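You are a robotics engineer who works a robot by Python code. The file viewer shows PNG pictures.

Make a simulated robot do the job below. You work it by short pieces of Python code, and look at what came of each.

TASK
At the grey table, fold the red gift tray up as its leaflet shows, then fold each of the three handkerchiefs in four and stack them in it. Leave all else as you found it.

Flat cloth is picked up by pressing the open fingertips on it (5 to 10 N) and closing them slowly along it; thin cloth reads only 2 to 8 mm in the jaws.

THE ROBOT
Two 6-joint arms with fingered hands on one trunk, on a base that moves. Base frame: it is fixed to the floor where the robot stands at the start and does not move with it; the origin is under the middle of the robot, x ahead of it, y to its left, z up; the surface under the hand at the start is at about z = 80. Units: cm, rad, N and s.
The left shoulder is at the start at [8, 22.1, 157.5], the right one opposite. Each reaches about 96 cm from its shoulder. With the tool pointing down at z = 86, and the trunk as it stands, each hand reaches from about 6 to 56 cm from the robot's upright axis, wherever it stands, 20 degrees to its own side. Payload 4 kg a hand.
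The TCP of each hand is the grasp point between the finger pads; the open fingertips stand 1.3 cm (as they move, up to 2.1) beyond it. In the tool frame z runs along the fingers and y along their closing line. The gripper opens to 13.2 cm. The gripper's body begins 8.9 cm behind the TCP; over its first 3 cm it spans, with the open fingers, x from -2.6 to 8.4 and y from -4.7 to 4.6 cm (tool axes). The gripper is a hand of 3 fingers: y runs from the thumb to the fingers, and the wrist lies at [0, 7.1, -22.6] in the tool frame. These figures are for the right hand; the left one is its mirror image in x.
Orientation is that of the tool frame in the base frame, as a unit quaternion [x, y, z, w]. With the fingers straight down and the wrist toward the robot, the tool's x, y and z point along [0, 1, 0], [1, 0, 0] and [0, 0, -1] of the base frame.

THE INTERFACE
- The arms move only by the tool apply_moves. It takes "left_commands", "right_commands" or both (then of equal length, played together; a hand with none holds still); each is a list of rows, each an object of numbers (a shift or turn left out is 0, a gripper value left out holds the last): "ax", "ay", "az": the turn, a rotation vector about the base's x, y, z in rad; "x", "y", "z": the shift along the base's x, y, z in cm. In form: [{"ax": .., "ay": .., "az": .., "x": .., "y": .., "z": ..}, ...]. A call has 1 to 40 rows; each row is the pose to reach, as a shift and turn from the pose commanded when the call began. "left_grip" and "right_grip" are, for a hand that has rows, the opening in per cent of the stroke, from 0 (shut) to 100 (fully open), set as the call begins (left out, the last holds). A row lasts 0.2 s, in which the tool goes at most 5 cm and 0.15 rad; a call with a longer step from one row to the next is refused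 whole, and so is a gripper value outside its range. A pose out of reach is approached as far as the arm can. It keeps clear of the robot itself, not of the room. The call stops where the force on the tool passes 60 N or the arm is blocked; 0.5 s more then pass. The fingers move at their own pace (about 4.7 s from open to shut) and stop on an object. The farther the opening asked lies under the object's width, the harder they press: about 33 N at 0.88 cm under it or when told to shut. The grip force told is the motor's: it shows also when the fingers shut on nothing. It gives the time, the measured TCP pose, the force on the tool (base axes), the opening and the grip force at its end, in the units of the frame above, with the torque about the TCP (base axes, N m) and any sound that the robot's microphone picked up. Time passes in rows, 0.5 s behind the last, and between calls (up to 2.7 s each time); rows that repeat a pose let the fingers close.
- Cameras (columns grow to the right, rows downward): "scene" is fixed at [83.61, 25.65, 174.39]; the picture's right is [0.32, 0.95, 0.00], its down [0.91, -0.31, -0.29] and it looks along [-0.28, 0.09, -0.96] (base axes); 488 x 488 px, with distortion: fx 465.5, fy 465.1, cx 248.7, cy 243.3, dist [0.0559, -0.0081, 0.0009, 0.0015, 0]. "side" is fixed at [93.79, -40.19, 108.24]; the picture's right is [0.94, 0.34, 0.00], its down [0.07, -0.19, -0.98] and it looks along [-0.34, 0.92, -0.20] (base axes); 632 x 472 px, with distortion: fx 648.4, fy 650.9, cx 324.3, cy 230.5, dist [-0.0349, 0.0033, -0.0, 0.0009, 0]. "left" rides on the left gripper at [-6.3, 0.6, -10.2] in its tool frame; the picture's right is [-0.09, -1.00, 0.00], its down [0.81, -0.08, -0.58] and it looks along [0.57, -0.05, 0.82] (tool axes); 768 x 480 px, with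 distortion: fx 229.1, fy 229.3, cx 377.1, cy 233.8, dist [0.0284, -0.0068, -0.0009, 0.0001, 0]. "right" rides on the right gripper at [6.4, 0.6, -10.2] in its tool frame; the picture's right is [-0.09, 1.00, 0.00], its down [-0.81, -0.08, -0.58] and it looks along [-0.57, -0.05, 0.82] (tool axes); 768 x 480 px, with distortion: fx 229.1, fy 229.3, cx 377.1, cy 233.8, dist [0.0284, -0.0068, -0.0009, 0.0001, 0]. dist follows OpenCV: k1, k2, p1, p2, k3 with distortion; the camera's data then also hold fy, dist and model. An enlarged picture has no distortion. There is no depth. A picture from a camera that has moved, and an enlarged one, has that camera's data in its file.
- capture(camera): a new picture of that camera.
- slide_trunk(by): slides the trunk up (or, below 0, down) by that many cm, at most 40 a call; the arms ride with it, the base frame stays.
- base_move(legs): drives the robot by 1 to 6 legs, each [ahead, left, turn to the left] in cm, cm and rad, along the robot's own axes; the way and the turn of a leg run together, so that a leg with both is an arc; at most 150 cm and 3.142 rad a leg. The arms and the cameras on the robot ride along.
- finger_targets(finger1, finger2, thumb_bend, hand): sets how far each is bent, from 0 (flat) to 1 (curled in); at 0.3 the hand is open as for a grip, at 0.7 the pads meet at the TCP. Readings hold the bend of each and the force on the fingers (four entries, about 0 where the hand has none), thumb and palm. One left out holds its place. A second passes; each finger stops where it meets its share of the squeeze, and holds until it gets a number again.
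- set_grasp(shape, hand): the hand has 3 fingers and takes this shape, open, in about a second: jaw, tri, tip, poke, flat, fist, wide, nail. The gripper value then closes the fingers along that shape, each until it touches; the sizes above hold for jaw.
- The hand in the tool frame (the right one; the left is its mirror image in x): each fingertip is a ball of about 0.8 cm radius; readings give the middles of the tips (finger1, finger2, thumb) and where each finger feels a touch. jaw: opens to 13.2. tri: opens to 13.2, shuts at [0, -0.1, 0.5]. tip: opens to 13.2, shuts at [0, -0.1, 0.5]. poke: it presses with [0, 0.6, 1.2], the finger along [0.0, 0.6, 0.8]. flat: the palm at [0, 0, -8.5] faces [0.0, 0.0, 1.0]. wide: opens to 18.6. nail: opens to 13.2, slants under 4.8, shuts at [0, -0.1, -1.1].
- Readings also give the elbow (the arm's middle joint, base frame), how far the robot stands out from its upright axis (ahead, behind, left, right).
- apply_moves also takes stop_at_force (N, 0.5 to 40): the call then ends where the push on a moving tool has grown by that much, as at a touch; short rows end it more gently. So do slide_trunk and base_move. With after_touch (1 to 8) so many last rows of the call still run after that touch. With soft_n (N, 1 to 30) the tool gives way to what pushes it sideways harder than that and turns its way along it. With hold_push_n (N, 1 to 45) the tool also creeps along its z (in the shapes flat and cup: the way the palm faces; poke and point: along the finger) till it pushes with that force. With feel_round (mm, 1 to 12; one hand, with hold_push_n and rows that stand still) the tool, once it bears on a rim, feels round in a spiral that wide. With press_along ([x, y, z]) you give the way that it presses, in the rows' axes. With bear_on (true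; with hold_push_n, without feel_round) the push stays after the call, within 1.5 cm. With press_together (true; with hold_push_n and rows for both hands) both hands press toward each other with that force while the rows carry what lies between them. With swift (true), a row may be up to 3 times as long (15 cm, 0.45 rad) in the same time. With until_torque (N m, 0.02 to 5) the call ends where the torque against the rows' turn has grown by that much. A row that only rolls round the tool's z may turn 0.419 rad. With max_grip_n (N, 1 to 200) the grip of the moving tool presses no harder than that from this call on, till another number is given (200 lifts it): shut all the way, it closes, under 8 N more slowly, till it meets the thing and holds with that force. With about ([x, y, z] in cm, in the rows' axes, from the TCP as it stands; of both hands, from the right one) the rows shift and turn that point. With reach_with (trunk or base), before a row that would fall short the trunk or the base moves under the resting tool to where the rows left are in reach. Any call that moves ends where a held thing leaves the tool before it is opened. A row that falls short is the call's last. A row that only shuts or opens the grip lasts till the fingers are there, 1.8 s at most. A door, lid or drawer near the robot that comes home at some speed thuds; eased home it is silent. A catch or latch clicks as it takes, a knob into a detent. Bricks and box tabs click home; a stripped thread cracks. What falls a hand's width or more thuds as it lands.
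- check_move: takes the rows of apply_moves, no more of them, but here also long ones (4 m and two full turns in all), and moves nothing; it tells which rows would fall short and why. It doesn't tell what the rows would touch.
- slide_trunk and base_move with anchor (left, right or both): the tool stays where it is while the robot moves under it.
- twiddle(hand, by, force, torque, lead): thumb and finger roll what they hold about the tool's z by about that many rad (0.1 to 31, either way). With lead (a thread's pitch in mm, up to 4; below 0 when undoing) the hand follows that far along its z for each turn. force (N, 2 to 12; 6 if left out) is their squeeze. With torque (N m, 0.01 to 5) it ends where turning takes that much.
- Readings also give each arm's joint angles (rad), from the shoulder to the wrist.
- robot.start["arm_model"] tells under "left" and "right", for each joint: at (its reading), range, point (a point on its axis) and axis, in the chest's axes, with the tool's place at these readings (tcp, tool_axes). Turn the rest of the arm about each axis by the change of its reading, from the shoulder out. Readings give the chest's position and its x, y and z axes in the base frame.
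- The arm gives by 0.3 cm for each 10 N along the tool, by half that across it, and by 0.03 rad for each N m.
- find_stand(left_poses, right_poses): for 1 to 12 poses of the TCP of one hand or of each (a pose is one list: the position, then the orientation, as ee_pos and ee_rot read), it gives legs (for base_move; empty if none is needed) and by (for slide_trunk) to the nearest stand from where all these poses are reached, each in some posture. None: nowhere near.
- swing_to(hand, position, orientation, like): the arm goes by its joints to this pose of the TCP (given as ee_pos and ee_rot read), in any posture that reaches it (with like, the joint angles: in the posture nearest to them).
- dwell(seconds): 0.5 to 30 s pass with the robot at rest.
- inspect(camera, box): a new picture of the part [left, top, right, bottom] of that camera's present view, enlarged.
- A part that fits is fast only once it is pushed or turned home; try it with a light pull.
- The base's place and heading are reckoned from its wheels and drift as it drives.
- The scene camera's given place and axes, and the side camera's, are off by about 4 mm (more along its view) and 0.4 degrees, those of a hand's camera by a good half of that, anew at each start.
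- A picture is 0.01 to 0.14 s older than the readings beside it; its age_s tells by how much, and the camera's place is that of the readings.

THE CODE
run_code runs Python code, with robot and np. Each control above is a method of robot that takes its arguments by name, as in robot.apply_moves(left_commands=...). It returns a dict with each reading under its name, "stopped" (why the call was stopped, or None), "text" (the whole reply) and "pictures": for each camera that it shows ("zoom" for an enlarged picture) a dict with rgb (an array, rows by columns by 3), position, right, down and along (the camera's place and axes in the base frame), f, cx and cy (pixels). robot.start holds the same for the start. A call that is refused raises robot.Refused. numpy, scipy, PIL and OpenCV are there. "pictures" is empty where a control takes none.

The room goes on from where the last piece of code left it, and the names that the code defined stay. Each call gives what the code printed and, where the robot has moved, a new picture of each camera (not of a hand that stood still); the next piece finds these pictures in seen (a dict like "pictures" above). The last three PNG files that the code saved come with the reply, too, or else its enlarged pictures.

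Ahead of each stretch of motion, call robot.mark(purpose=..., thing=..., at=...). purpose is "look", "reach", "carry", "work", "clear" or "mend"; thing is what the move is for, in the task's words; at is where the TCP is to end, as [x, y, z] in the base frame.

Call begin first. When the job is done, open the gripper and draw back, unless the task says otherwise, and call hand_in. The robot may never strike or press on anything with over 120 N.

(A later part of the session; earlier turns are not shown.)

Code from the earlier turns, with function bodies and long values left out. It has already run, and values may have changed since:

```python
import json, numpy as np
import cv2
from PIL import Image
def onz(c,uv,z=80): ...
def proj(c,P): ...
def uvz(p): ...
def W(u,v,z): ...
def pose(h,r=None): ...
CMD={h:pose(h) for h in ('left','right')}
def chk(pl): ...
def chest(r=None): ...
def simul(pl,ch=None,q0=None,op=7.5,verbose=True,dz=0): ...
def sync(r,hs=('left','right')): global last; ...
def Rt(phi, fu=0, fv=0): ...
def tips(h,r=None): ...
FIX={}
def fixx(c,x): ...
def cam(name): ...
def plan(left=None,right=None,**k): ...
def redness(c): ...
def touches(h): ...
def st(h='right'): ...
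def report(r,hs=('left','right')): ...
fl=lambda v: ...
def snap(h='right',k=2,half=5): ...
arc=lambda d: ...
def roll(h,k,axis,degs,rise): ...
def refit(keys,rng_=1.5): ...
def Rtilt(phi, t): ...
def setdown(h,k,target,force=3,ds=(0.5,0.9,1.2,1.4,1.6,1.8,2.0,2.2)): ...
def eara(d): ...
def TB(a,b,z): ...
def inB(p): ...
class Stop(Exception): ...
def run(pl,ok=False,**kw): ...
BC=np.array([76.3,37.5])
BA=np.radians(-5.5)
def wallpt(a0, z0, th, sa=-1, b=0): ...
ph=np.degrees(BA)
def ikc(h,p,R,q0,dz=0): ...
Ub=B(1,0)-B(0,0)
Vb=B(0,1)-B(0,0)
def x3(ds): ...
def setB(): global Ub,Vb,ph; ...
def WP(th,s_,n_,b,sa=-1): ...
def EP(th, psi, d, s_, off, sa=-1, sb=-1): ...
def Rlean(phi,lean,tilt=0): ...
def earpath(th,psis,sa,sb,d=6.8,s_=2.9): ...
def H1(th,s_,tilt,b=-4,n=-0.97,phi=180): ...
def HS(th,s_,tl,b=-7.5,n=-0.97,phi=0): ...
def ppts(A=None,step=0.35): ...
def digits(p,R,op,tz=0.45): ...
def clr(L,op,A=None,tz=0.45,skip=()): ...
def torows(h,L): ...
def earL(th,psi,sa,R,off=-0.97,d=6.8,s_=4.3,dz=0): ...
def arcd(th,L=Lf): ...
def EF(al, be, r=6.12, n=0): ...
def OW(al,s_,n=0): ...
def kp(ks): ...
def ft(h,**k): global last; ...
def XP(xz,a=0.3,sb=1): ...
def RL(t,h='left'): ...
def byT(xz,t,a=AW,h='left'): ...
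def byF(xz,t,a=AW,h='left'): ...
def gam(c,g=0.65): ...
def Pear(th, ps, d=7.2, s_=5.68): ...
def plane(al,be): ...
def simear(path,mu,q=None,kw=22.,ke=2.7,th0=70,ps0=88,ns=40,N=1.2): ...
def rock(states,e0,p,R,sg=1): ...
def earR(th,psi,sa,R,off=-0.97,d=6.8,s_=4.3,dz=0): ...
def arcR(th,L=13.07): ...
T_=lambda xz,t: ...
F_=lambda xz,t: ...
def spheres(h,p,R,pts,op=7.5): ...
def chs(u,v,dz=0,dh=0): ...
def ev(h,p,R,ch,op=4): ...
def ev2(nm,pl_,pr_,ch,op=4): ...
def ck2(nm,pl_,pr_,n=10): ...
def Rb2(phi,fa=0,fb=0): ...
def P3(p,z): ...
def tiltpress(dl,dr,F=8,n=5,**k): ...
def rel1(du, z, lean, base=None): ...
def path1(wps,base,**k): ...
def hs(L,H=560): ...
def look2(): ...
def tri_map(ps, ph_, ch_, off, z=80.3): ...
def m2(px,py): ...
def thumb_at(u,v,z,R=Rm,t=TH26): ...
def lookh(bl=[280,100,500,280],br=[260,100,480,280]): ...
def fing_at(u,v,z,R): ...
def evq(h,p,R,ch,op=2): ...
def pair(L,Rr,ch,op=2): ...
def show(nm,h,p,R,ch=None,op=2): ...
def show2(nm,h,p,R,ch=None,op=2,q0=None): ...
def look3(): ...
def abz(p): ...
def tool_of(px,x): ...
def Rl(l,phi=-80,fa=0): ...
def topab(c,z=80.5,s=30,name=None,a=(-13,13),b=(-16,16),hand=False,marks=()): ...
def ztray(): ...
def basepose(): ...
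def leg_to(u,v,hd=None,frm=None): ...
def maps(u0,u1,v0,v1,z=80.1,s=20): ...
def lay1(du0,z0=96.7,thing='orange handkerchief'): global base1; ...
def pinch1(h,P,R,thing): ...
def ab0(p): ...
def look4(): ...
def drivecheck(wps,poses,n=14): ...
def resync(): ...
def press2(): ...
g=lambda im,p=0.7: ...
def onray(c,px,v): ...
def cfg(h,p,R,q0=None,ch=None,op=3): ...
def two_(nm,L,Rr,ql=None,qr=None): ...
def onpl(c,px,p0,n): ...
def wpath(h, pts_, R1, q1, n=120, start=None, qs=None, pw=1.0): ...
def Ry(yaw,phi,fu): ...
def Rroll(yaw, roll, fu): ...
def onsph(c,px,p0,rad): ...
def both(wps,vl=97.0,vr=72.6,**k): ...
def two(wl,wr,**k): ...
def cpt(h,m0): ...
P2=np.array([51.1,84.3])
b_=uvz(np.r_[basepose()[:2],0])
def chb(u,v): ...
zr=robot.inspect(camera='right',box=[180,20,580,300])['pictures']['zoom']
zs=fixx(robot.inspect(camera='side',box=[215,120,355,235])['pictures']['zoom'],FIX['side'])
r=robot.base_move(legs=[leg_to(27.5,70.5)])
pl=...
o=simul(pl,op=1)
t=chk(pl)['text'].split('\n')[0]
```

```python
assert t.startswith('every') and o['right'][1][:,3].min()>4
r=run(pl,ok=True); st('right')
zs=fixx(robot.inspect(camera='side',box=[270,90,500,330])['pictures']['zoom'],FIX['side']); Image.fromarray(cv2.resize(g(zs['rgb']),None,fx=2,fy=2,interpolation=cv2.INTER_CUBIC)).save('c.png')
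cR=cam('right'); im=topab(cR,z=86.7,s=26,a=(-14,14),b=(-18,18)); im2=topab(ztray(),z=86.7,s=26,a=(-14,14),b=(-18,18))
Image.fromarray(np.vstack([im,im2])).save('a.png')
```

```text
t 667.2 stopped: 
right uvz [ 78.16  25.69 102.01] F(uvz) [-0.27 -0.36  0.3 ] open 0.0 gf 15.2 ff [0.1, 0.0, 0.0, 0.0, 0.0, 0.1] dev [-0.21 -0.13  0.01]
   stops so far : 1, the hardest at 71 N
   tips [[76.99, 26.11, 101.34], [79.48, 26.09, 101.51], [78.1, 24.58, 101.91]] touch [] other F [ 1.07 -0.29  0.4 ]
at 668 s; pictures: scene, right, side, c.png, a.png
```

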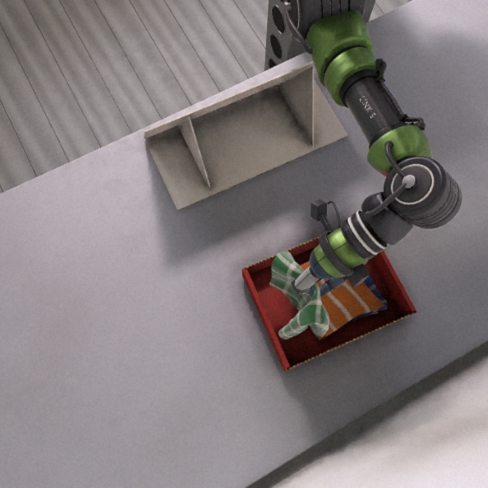

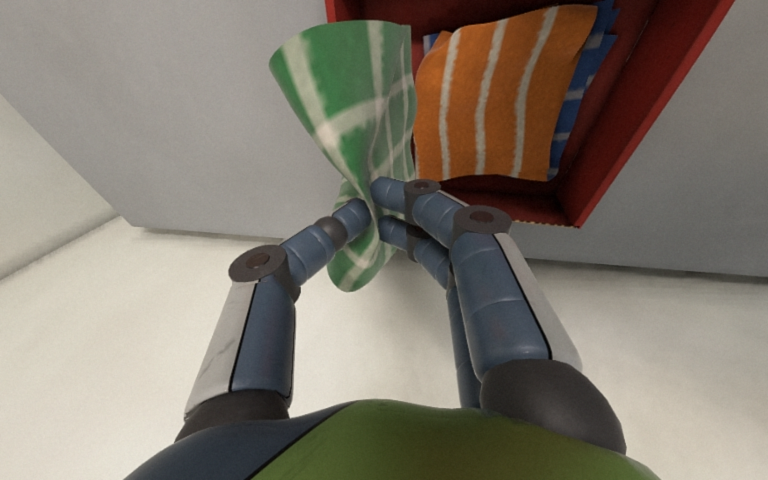

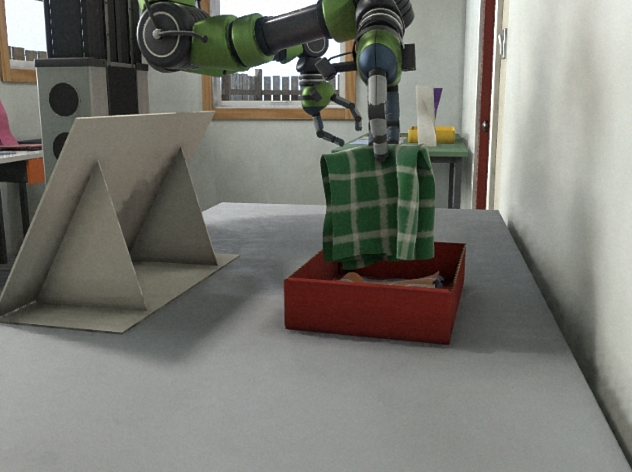

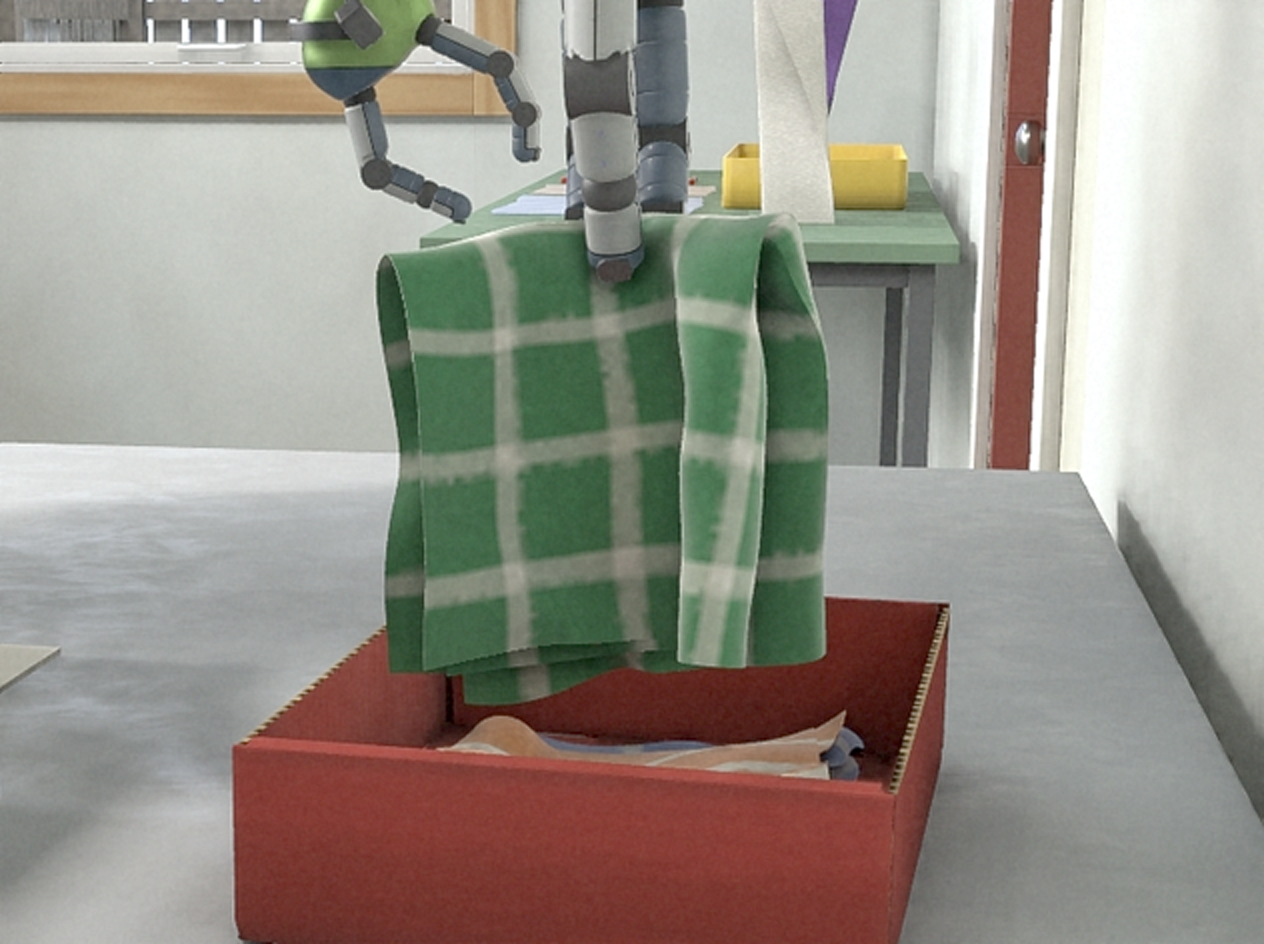

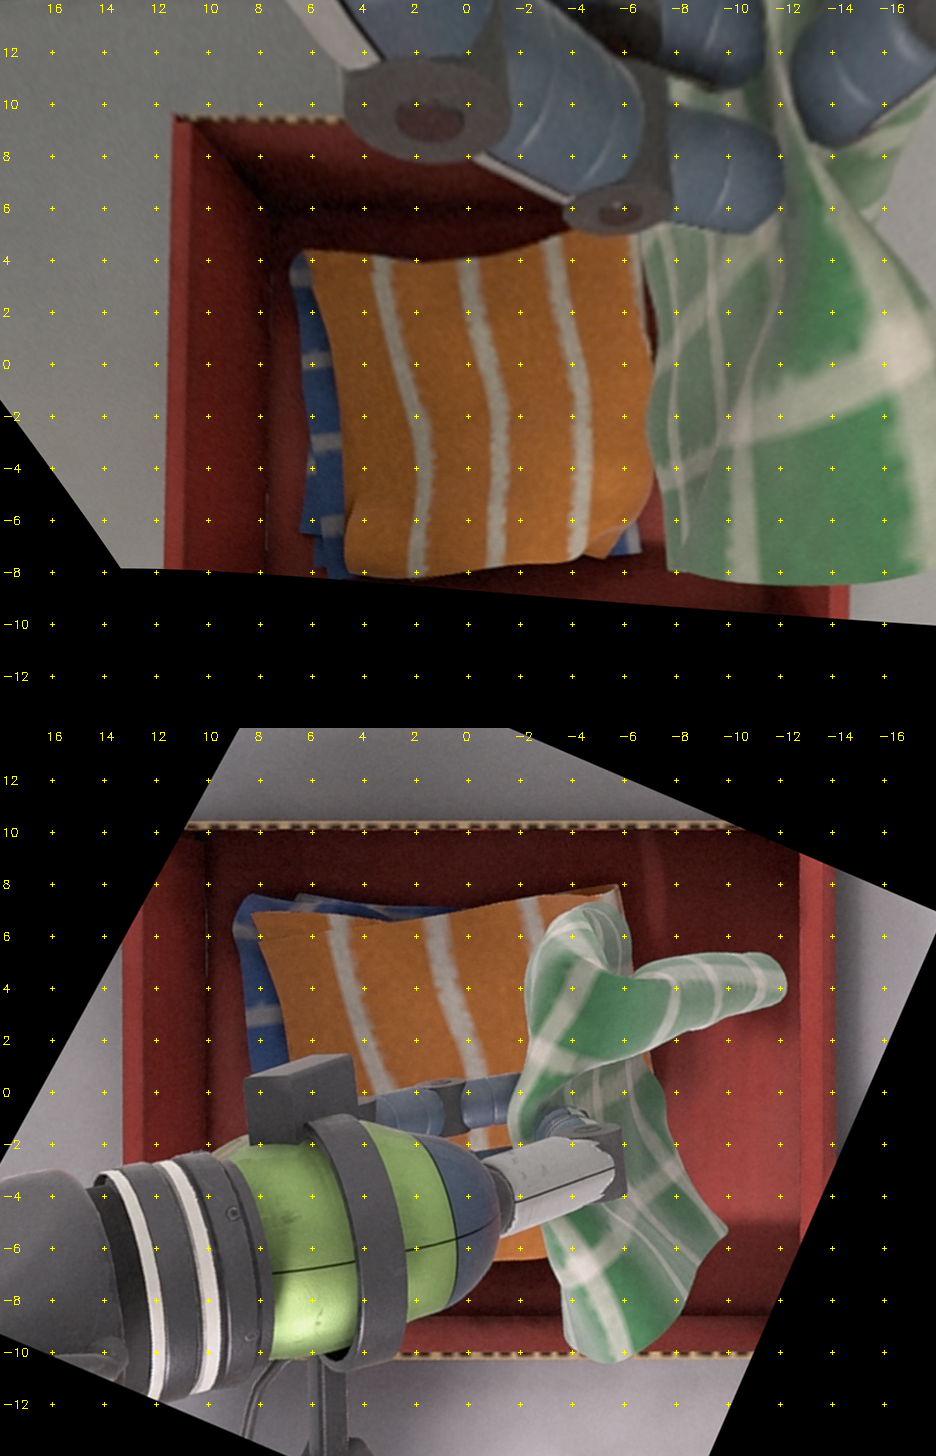

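```python
zs=fixx(robot.inspect(camera='side',box=[340,110,420,170])['pictures']['zoom'],FIX['side']); im=g(zs['rgb']).copy()
for q_ in proj(zs,tips('right')): cv2.circle(im,(int(q_[0]),int(q_[1])),5,(255,0,0),1)
Image.fromarray(im).save('c.png'); print('cm/px',np.linalg.norm(np.array(zs['position'])-tips('right')[2])/zs['f'])
zr=robot.inspect(camera='right',box=[440,0,760,240])['pictures']['zoom']; zr2=cam('right')
print('far-left top corner',[ (z_,ab0(onz(zr2,[(580,227)],z_)[0])) for z_ in (85.5,86,86.7)])
zt_=ztray(); Image.fromarray(cv2.resize(g(zt_['rgb']),None,fx=2,fy=2,interpolation=cv2.INTER_CUBIC)).save('b.png')
HO=-0.4*Ub-1.2*Vb
print(inB(CMD['right'][0]))
for fb in (-18,-24):
    L=[(TB(0.3,b,z),Rb2(90,0,fb)) for b,z in ((1.5,89.8),(4.5,86.8),(5.6,85.5),(5.6,85.5),(6.2,85.5),(6.8,87))]
    print(fb,clr(L,[0,0,0,2.1,2.1,2.1]))
```

```text
cm/px 0.015911690896488608
far-left top corner [(85.5, array([10.27, 12.09])), (86, array([ 9.93, 11.77])), (86.7, array([ 9.45, 11.34]))]
[  0.4  -5.5 102. ]
-18 iL7.3 iL3.1 iL1.4 iL0.5 sL0.1 sL0.6
-24 iL6.5 iL2.4 sL0.8 iL-0.1 iL-0.4 iL0.3
at 668 s; pictures: c.png, b.png
```

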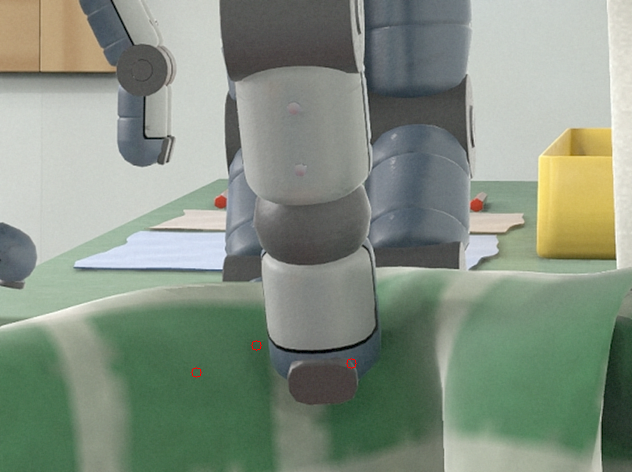

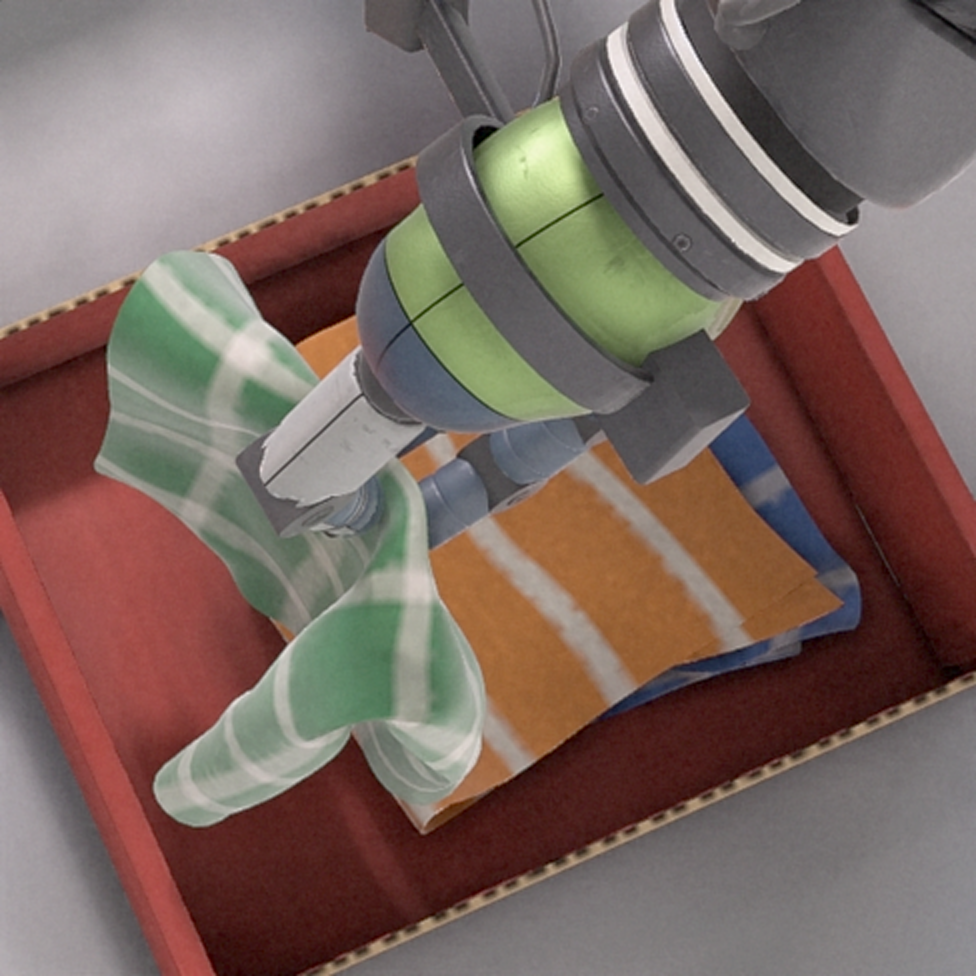

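```python
HO=-0.85*Ub-1.3*Vb
wp=[(0.6,-5.4,99.3,2,-16),(0.4,-6.8,96.6,0,-16),(0.3,-4.3,94.0,0,-18),(0.3,0.5,89.8,0,-20),(0.3,4.0,87.0,0,-19),(0.3,5.6,85.7,0,-18)]
pl=plan(right=[(TB(a,b,z),Rb2(90,fa,fb)) for a,b,z,fa,fb in wp],v=1.3,w=0.1,rnd=1.0)
print(clr(pl['right'][-5:],0.85),clr(pl['right'][-1:],1.8))
o=simul(pl,op=1); t=chk(pl)['text'].split('\n')[0]; print(t); assert t.startswith('every') and o['right'][1][:,3].min()>4
robot.mark(purpose='carry',thing='green handkerchief',at=pl['right'][-1][0].tolist())
r=run(pl,ok=True); st('right')
zs=fixx(robot.inspect(camera='side',box=[280,170,480,320])['pictures']['zoom'],FIX['side']); Image.fromarray(cv2.resize(g(zs['rgb']),None,fx=2,fy=2,interpolation=cv2.INTER_CUBIC)).save('c.png')
topab(ztray(),z=83,s=30,name='a.png')
```

```text
iL5.1 iL3.9 iL2.7 iL1.7 iL1.2 iL0.8
right n 19 ikerr 0.000 margin 0.49 (j5 row 0) stand 6.3 (row 10) wall 18.1 q [-0.08  0.27  0.    0.97 -0.99 -1.5  -1.25]
arm-arm 28.1 (row 16)
every row is in reach
t 672.1 stopped: 
right uvz [78.7  36.68 85.73] F(uvz) [ 0.42 -1.09  0.8 ] open 0.0 gf 14.7 ff [0.0, 0.0, 0.0, 0.1, 0.0, 0.0] dev [-0.23 -0.14  0.03]
   stops so far : 1, the hardest at 71 N
   tips [[77.49, 37.11, 85.16], [79.99, 37.02, 85.1], [78.61, 35.56, 85.66]] touch [] other F [ 0.71 -0.02  0.5 ]
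at 672 s; pictures: scene, right, side, c.png, a.png
```

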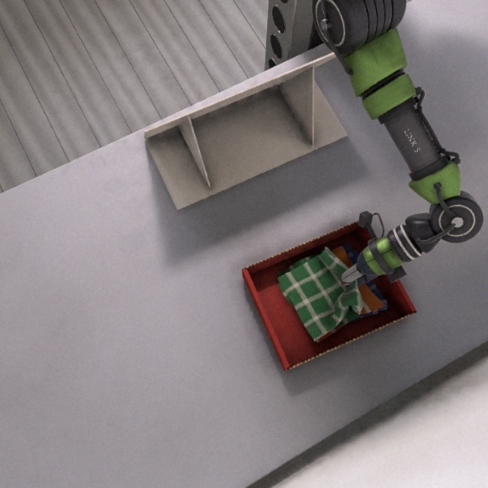

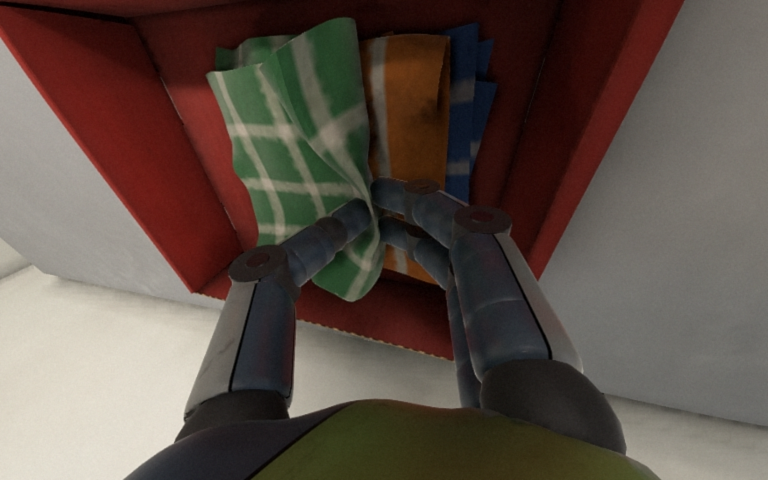

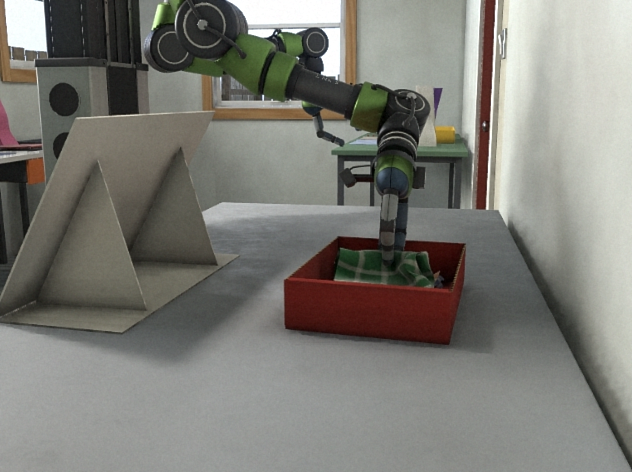

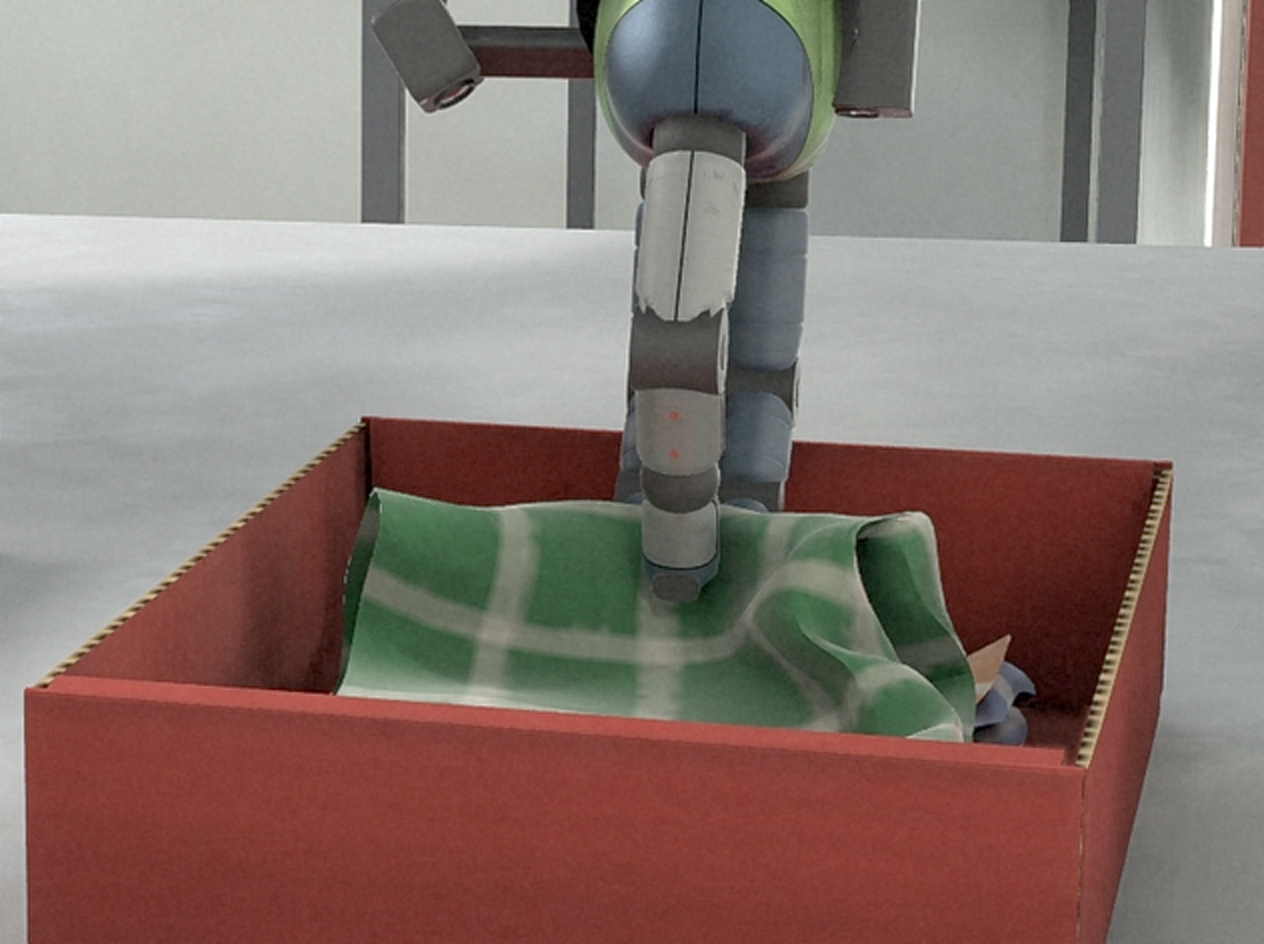

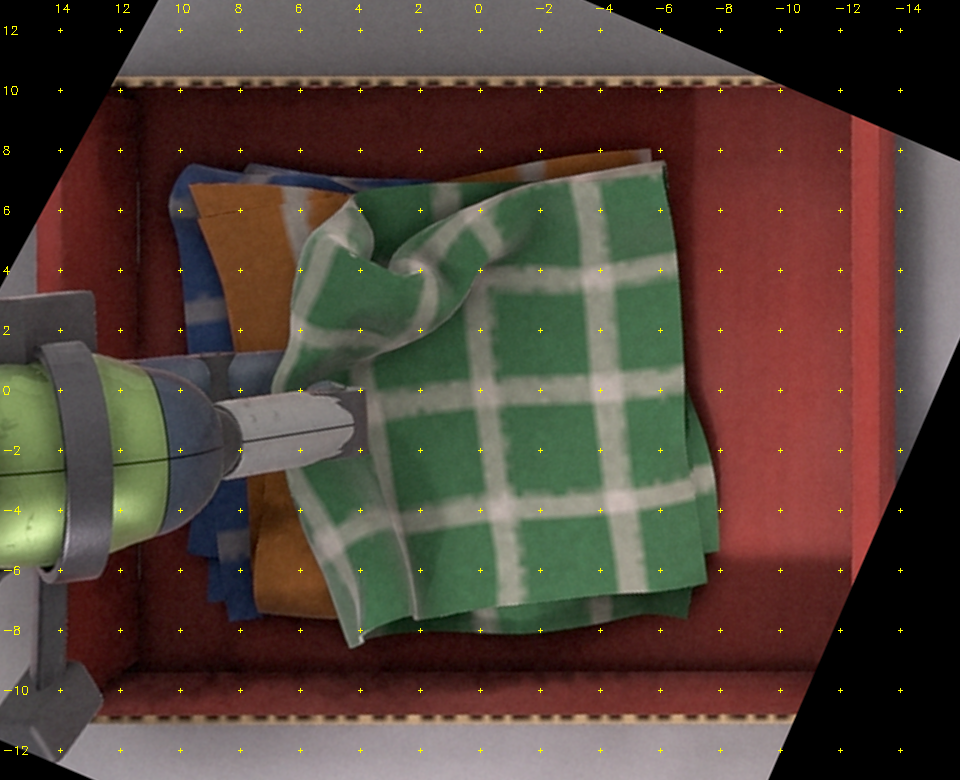

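```python
wp=[(0.3,5.9,85.9,0,-19),(0.3,7.2,87.1,0,-19),(0.3,8.3,88.6,0,-18),(0.3,8.3,92,2,-14),(0.3,7,97,5,-10)]
pl=plan(right=[(TB(a,b,z),Rb2(90,fa,fb)) for a,b,z,fa,fb in wp],v=1.1,w=0.1,rnd=0.6)
pl={'right':[CMD['right']]*3+pl['right']}
print(clr(pl['right'],1.75))
o=simul(pl,op=2); t=chk(pl)['text'].split('\n')[0]; print(t); assert t.startswith('every') and o['right'][1][:,3].min()>4
robot.mark(purpose='clear',thing='green handkerchief',at=pl['right'][-1][0].tolist())
r=run(pl,ok=True,right_grip=14); st('right')
zs=fixx(robot.inspect(camera='side',box=[280,170,480,320])['pictures']['zoom'],FIX['side']); Image.fromarray(cv2.resize(g(zs['rgb']),None,fx=2,fy=2,interpolation=cv2.INTER_CUBIC)).save('c.png')
topab(ztray(),z=83,s=30,name='a.png')
```

```text
iL0.8 iL0.8 iL0.8 sL0.6 iL0.7 iL0.7 iL1.3 iL2.1 iL3.1 iL4.1 iL5.1 iL6.2 iL7.2 iL8.3 iL9.2 iL9.7
right n 16 ikerr 0.000 margin 0.36 (j5 row 15) stand 6.0 (row 13) wall 17.9 q [-0.06  0.12  0.    1.56 -0.87 -1.65 -1.55]
arm-arm 26.0 (row 15)
every row is in reach
t 676.7 stopped: 
right uvz [78.9  38.11 97.04] F(uvz) [-0.14 -0.79  0.5 ] open 2.01 gf 0.0 ff [0.0, 0.0, 0.1, 0.0, 0.0, 0.0] dev [-0.17 -0.1   0.04]
   stops so far : 1, the hardest at 71 N
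   tips [[77.81, 39.81, 96.2], [80.18, 39.63, 96.38], [78.85, 36.21, 96.9]] touch [] other F [0.74 0.17 0.4 ]
at 677 s; pictures: scene, right, side, c.png, a.png
```

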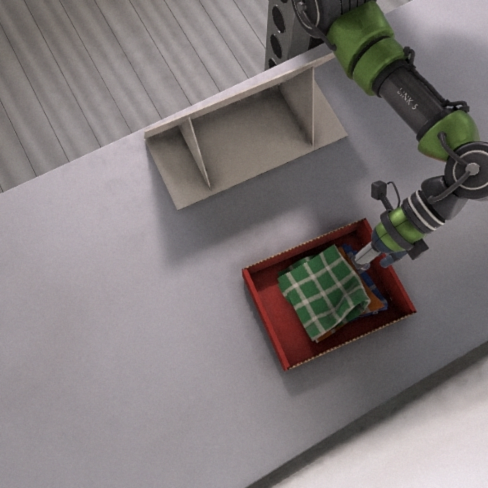

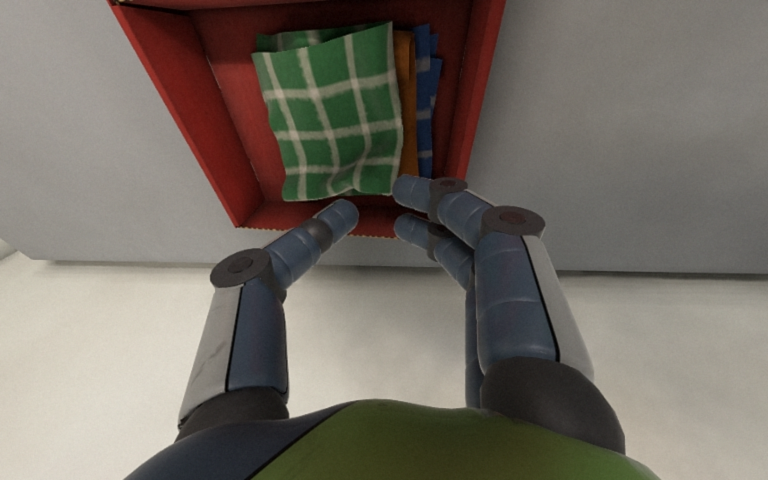

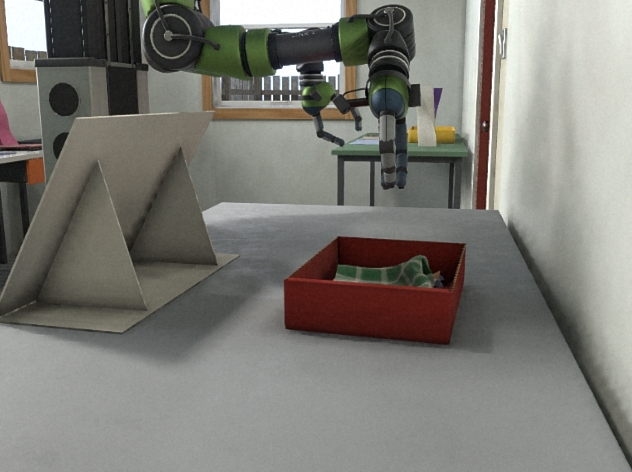

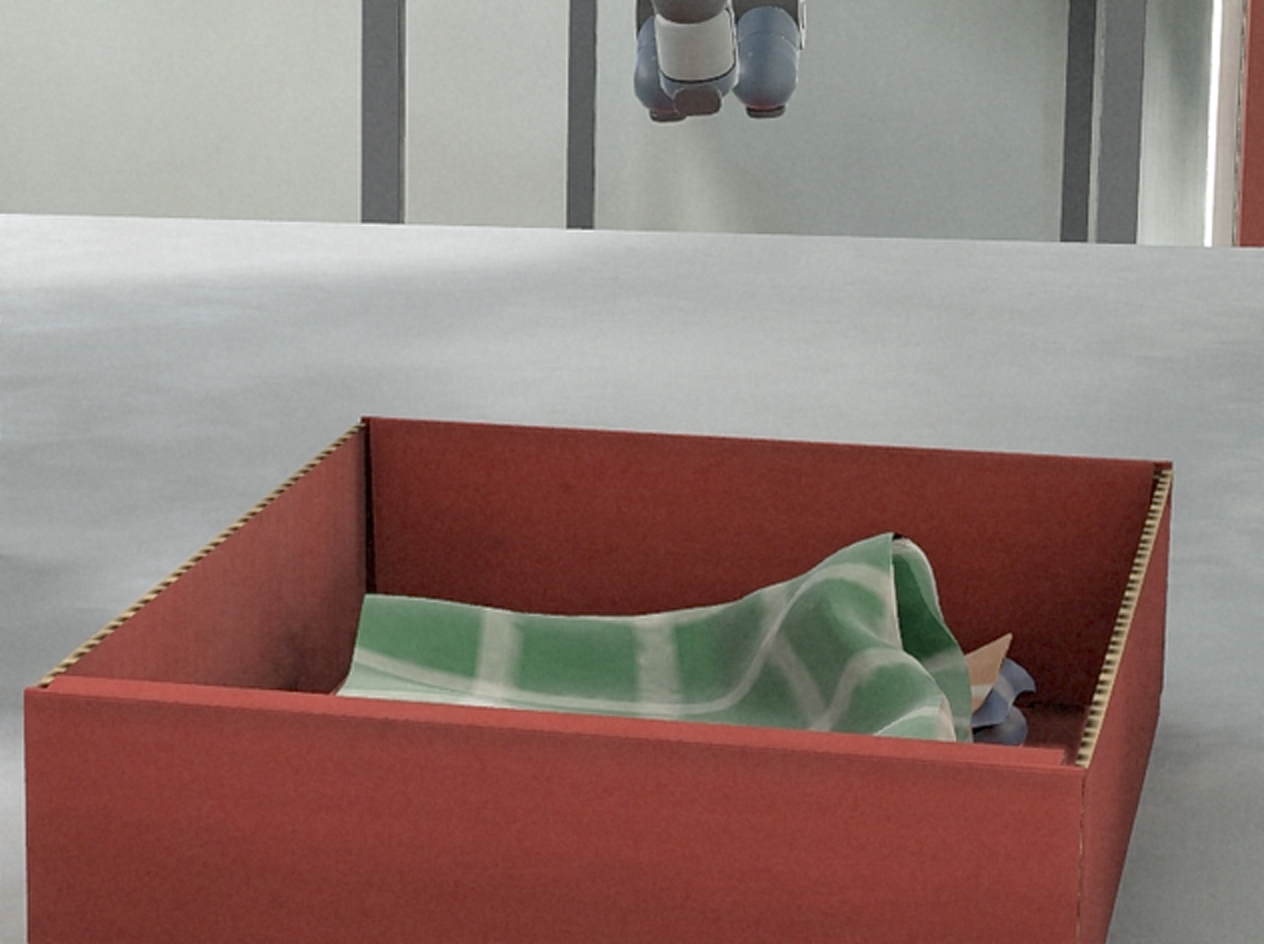

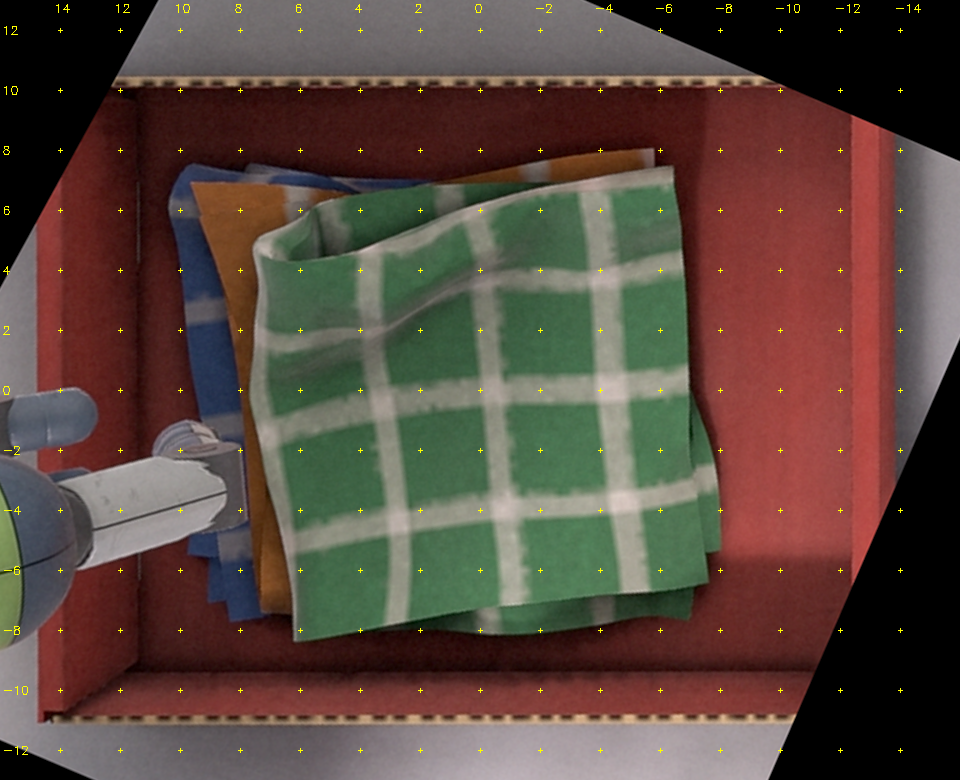

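```python
wp=[(2.0,2.6,90,0,-4),(2.7,2.4,87.2,0,-2),(3.7,3.0,85.0,0,-1),(4.2,3.3,83.6,0,-1)]
pl=plan(right=[(TB(a,b,z),Rb2(90,fa,fb)) for a,b,z,fa,fb in wp],v=1.6,w=0.1,rnd=0.8)
fin=(TB(4.3,3.4,82.2),Rb2(90,0,-1))
print(clr(pl['right'][-4:]+[fin],2.5,skip=('fl','floor','F','base')))
o=simul({'right':pl['right']+[fin]},op=2.5); t=chk({'right':pl['right']+[fin]})['text'].split('\n')[0]; print(t); assert t.startswith('every') and o['right'][1][:,3].min()>4
robot.mark(purpose='work',thing='green handkerchief',at=TB(4.3,3.4,82.8).tolist())
r=run(pl,ok=True,right_grip=26,stop_at_force=6)
if not r['stopped']:
    r=run({'right':[(TB(4.3,3.4,83.25),fin[1])]*6},hold_push_n=4,ok=True); st('right')
zs=fixx(robot.inspect(camera='side',box=[280,170,480,320])['pictures']['zoom'],FIX['side']); Image.fromarray(g(zs['rgb'])).save('c.png')
topab(ztray(),z=83,s=30,name='a.png')
```

```text
sL4.9 sL4.0 sL3.3 sL2.9 sL2.2
right n 13 ikerr 0.000 margin 0.37 (j5 row 0) stand 6.1 (row 0) wall 15.0 q [ 0.1   0.42  0.    0.73 -0.75 -1.21 -1.35]
arm-arm 26.2 (row 0)
every row is in reach
t 683.3 stopped: 
right uvz [82.3  34.03 83.67] F(uvz) [ 0.9  -0.06  1.4 ] open 3.56 gf 0.1 ff [0.0, 0.1, 0.1, 0.0, 0.1, 0.0] dev [-0.27 -0.11  0.07]
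   stops so far : 1, the hardest at 71 N
t 685.3 stopped: 
right uvz [82.42 34.08 83.22] F(uvz) [ 0.17 -0.74  2.2 ] open 3.37 gf 0.0 ff [0.0, 0.1, 0.1, 0.0, 0.0, 0.1] dev [0. 0. 0.]
   stops so far : 1, the hardest at 71 N
   tips [[81.4, 36.69, 82.78], [83.79, 36.52, 82.64], [82.25, 31.48, 82.88]] touch [] other F [0.82 0.06 0.6 ]
at 685 s; pictures: scene, right, side, c.png, a.png
```

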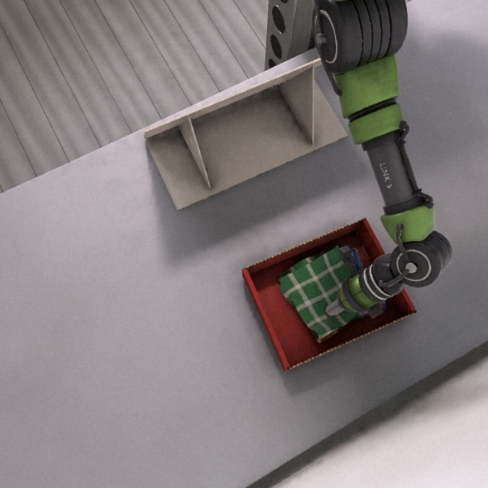

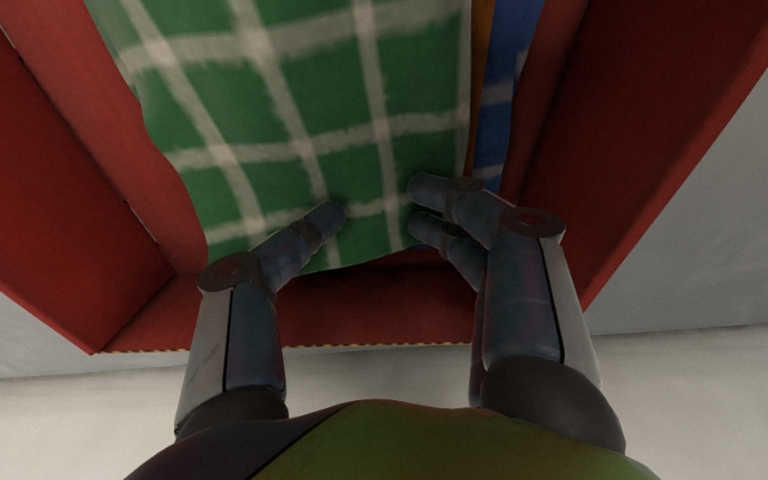

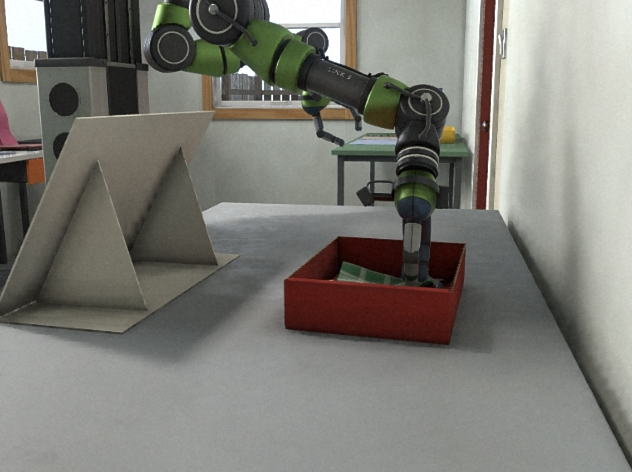

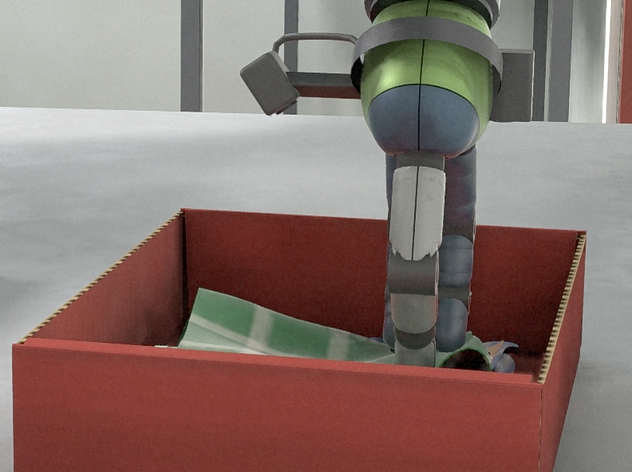

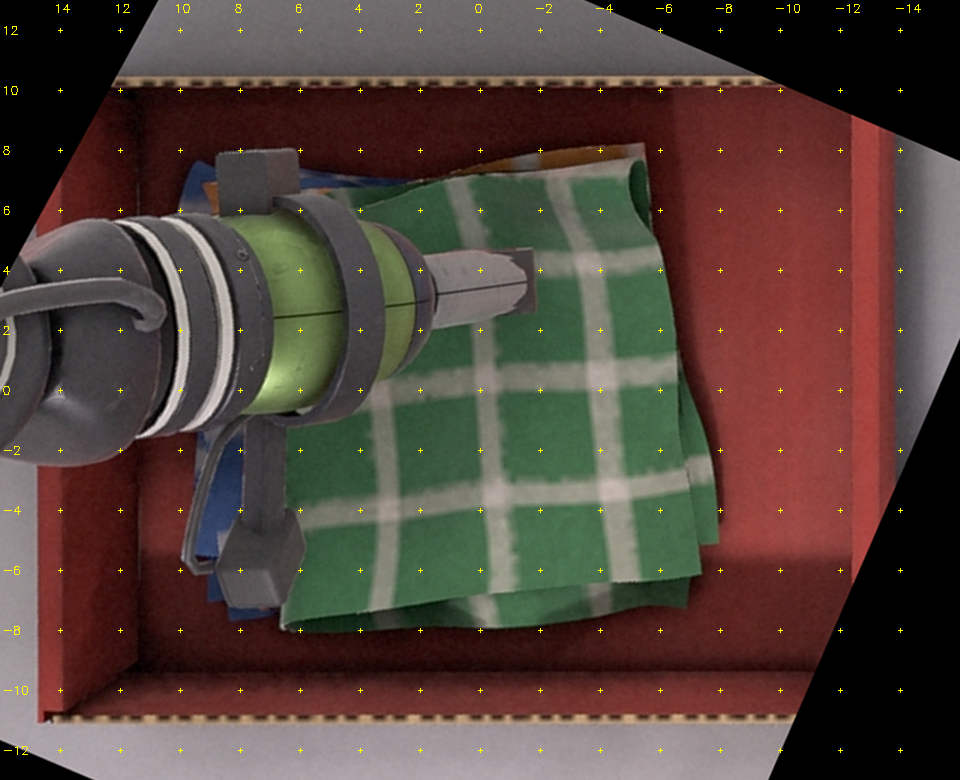

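```python
CMD['right']=pose('right')
wp=[(4.3,3.5,86,0,-1),(3.8,5,91,1,-4),(2,9,98,6,-8)]
pl=plan(right=[(TB(a,b,z),Rb2(90,fa,fb)) for a,b,z,fa,fb in wp],v=1.8,w=0.1,rnd=1.0)
print(clr(pl['right'],2.5))
o=simul(pl,op=2.5); t=chk(pl)['text'].split('\n')[0]; print(t); assert t.startswith('every') and o['right'][1][:,3].min()>4
robot.mark(purpose='clear',thing='green handkerchief',at=pl['right'][-1][0].tolist())
r=run(pl,ok=True); st('right')
zs=fixx(robot.inspect(camera='side',box=[280,200,480,350])['pictures']['zoom'],FIX['side']); Image.fromarray(cv2.resize(g(zs['rgb']),None,fx=2,fy=2,interpolation=cv2.INTER_CUBIC)).save('c.png')
topab(ztray(),z=83,s=30,name='a.png')
zr=robot.inspect(camera='right',box=[160,0,500,240])['pictures']['zoom']; Image.fromarray(cv2.resize(g(zr['rgb'],0.6),None,fx=1.8,fy=1.8,interpolation=cv2.INTER_CUBIC)).save('b.png')
```

```text
floor2.3 sL3.6 sL3.9 iL4.5 iL5.2 iL5.9 iL6.5 iL7.3 iL8.3 iL9.3 iL9.8
right n 11 ikerr 0.000 margin 0.33 (j5 row 10) stand 6.7 (row 10) wall 15.1 q [-0.08  0.17  0.    1.54 -0.84 -1.67 -1.54]
arm-arm 26.4 (row 10)
every row is in reach
t 688.1 stopped: 
right uvz [81.   40.1  98.01] F(uvz) [ 1.09 -0.7   0.6 ] open 3.6 gf 0.1 ff [0.1, 0.0, 0.0, 0.0, 0.0, 0.1] dev [0.04 0.07 0.01]
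   stops so far : 1, the hardest at 71 N
   tips [[80.03, 42.62, 97.15], [82.41, 42.43, 97.31], [80.85, 37.47, 98.0]] touch [] other F [0.63 0.09 0.4 ]
at 688 s; pictures: scene, right, side, c.png, a.png, b.png
```

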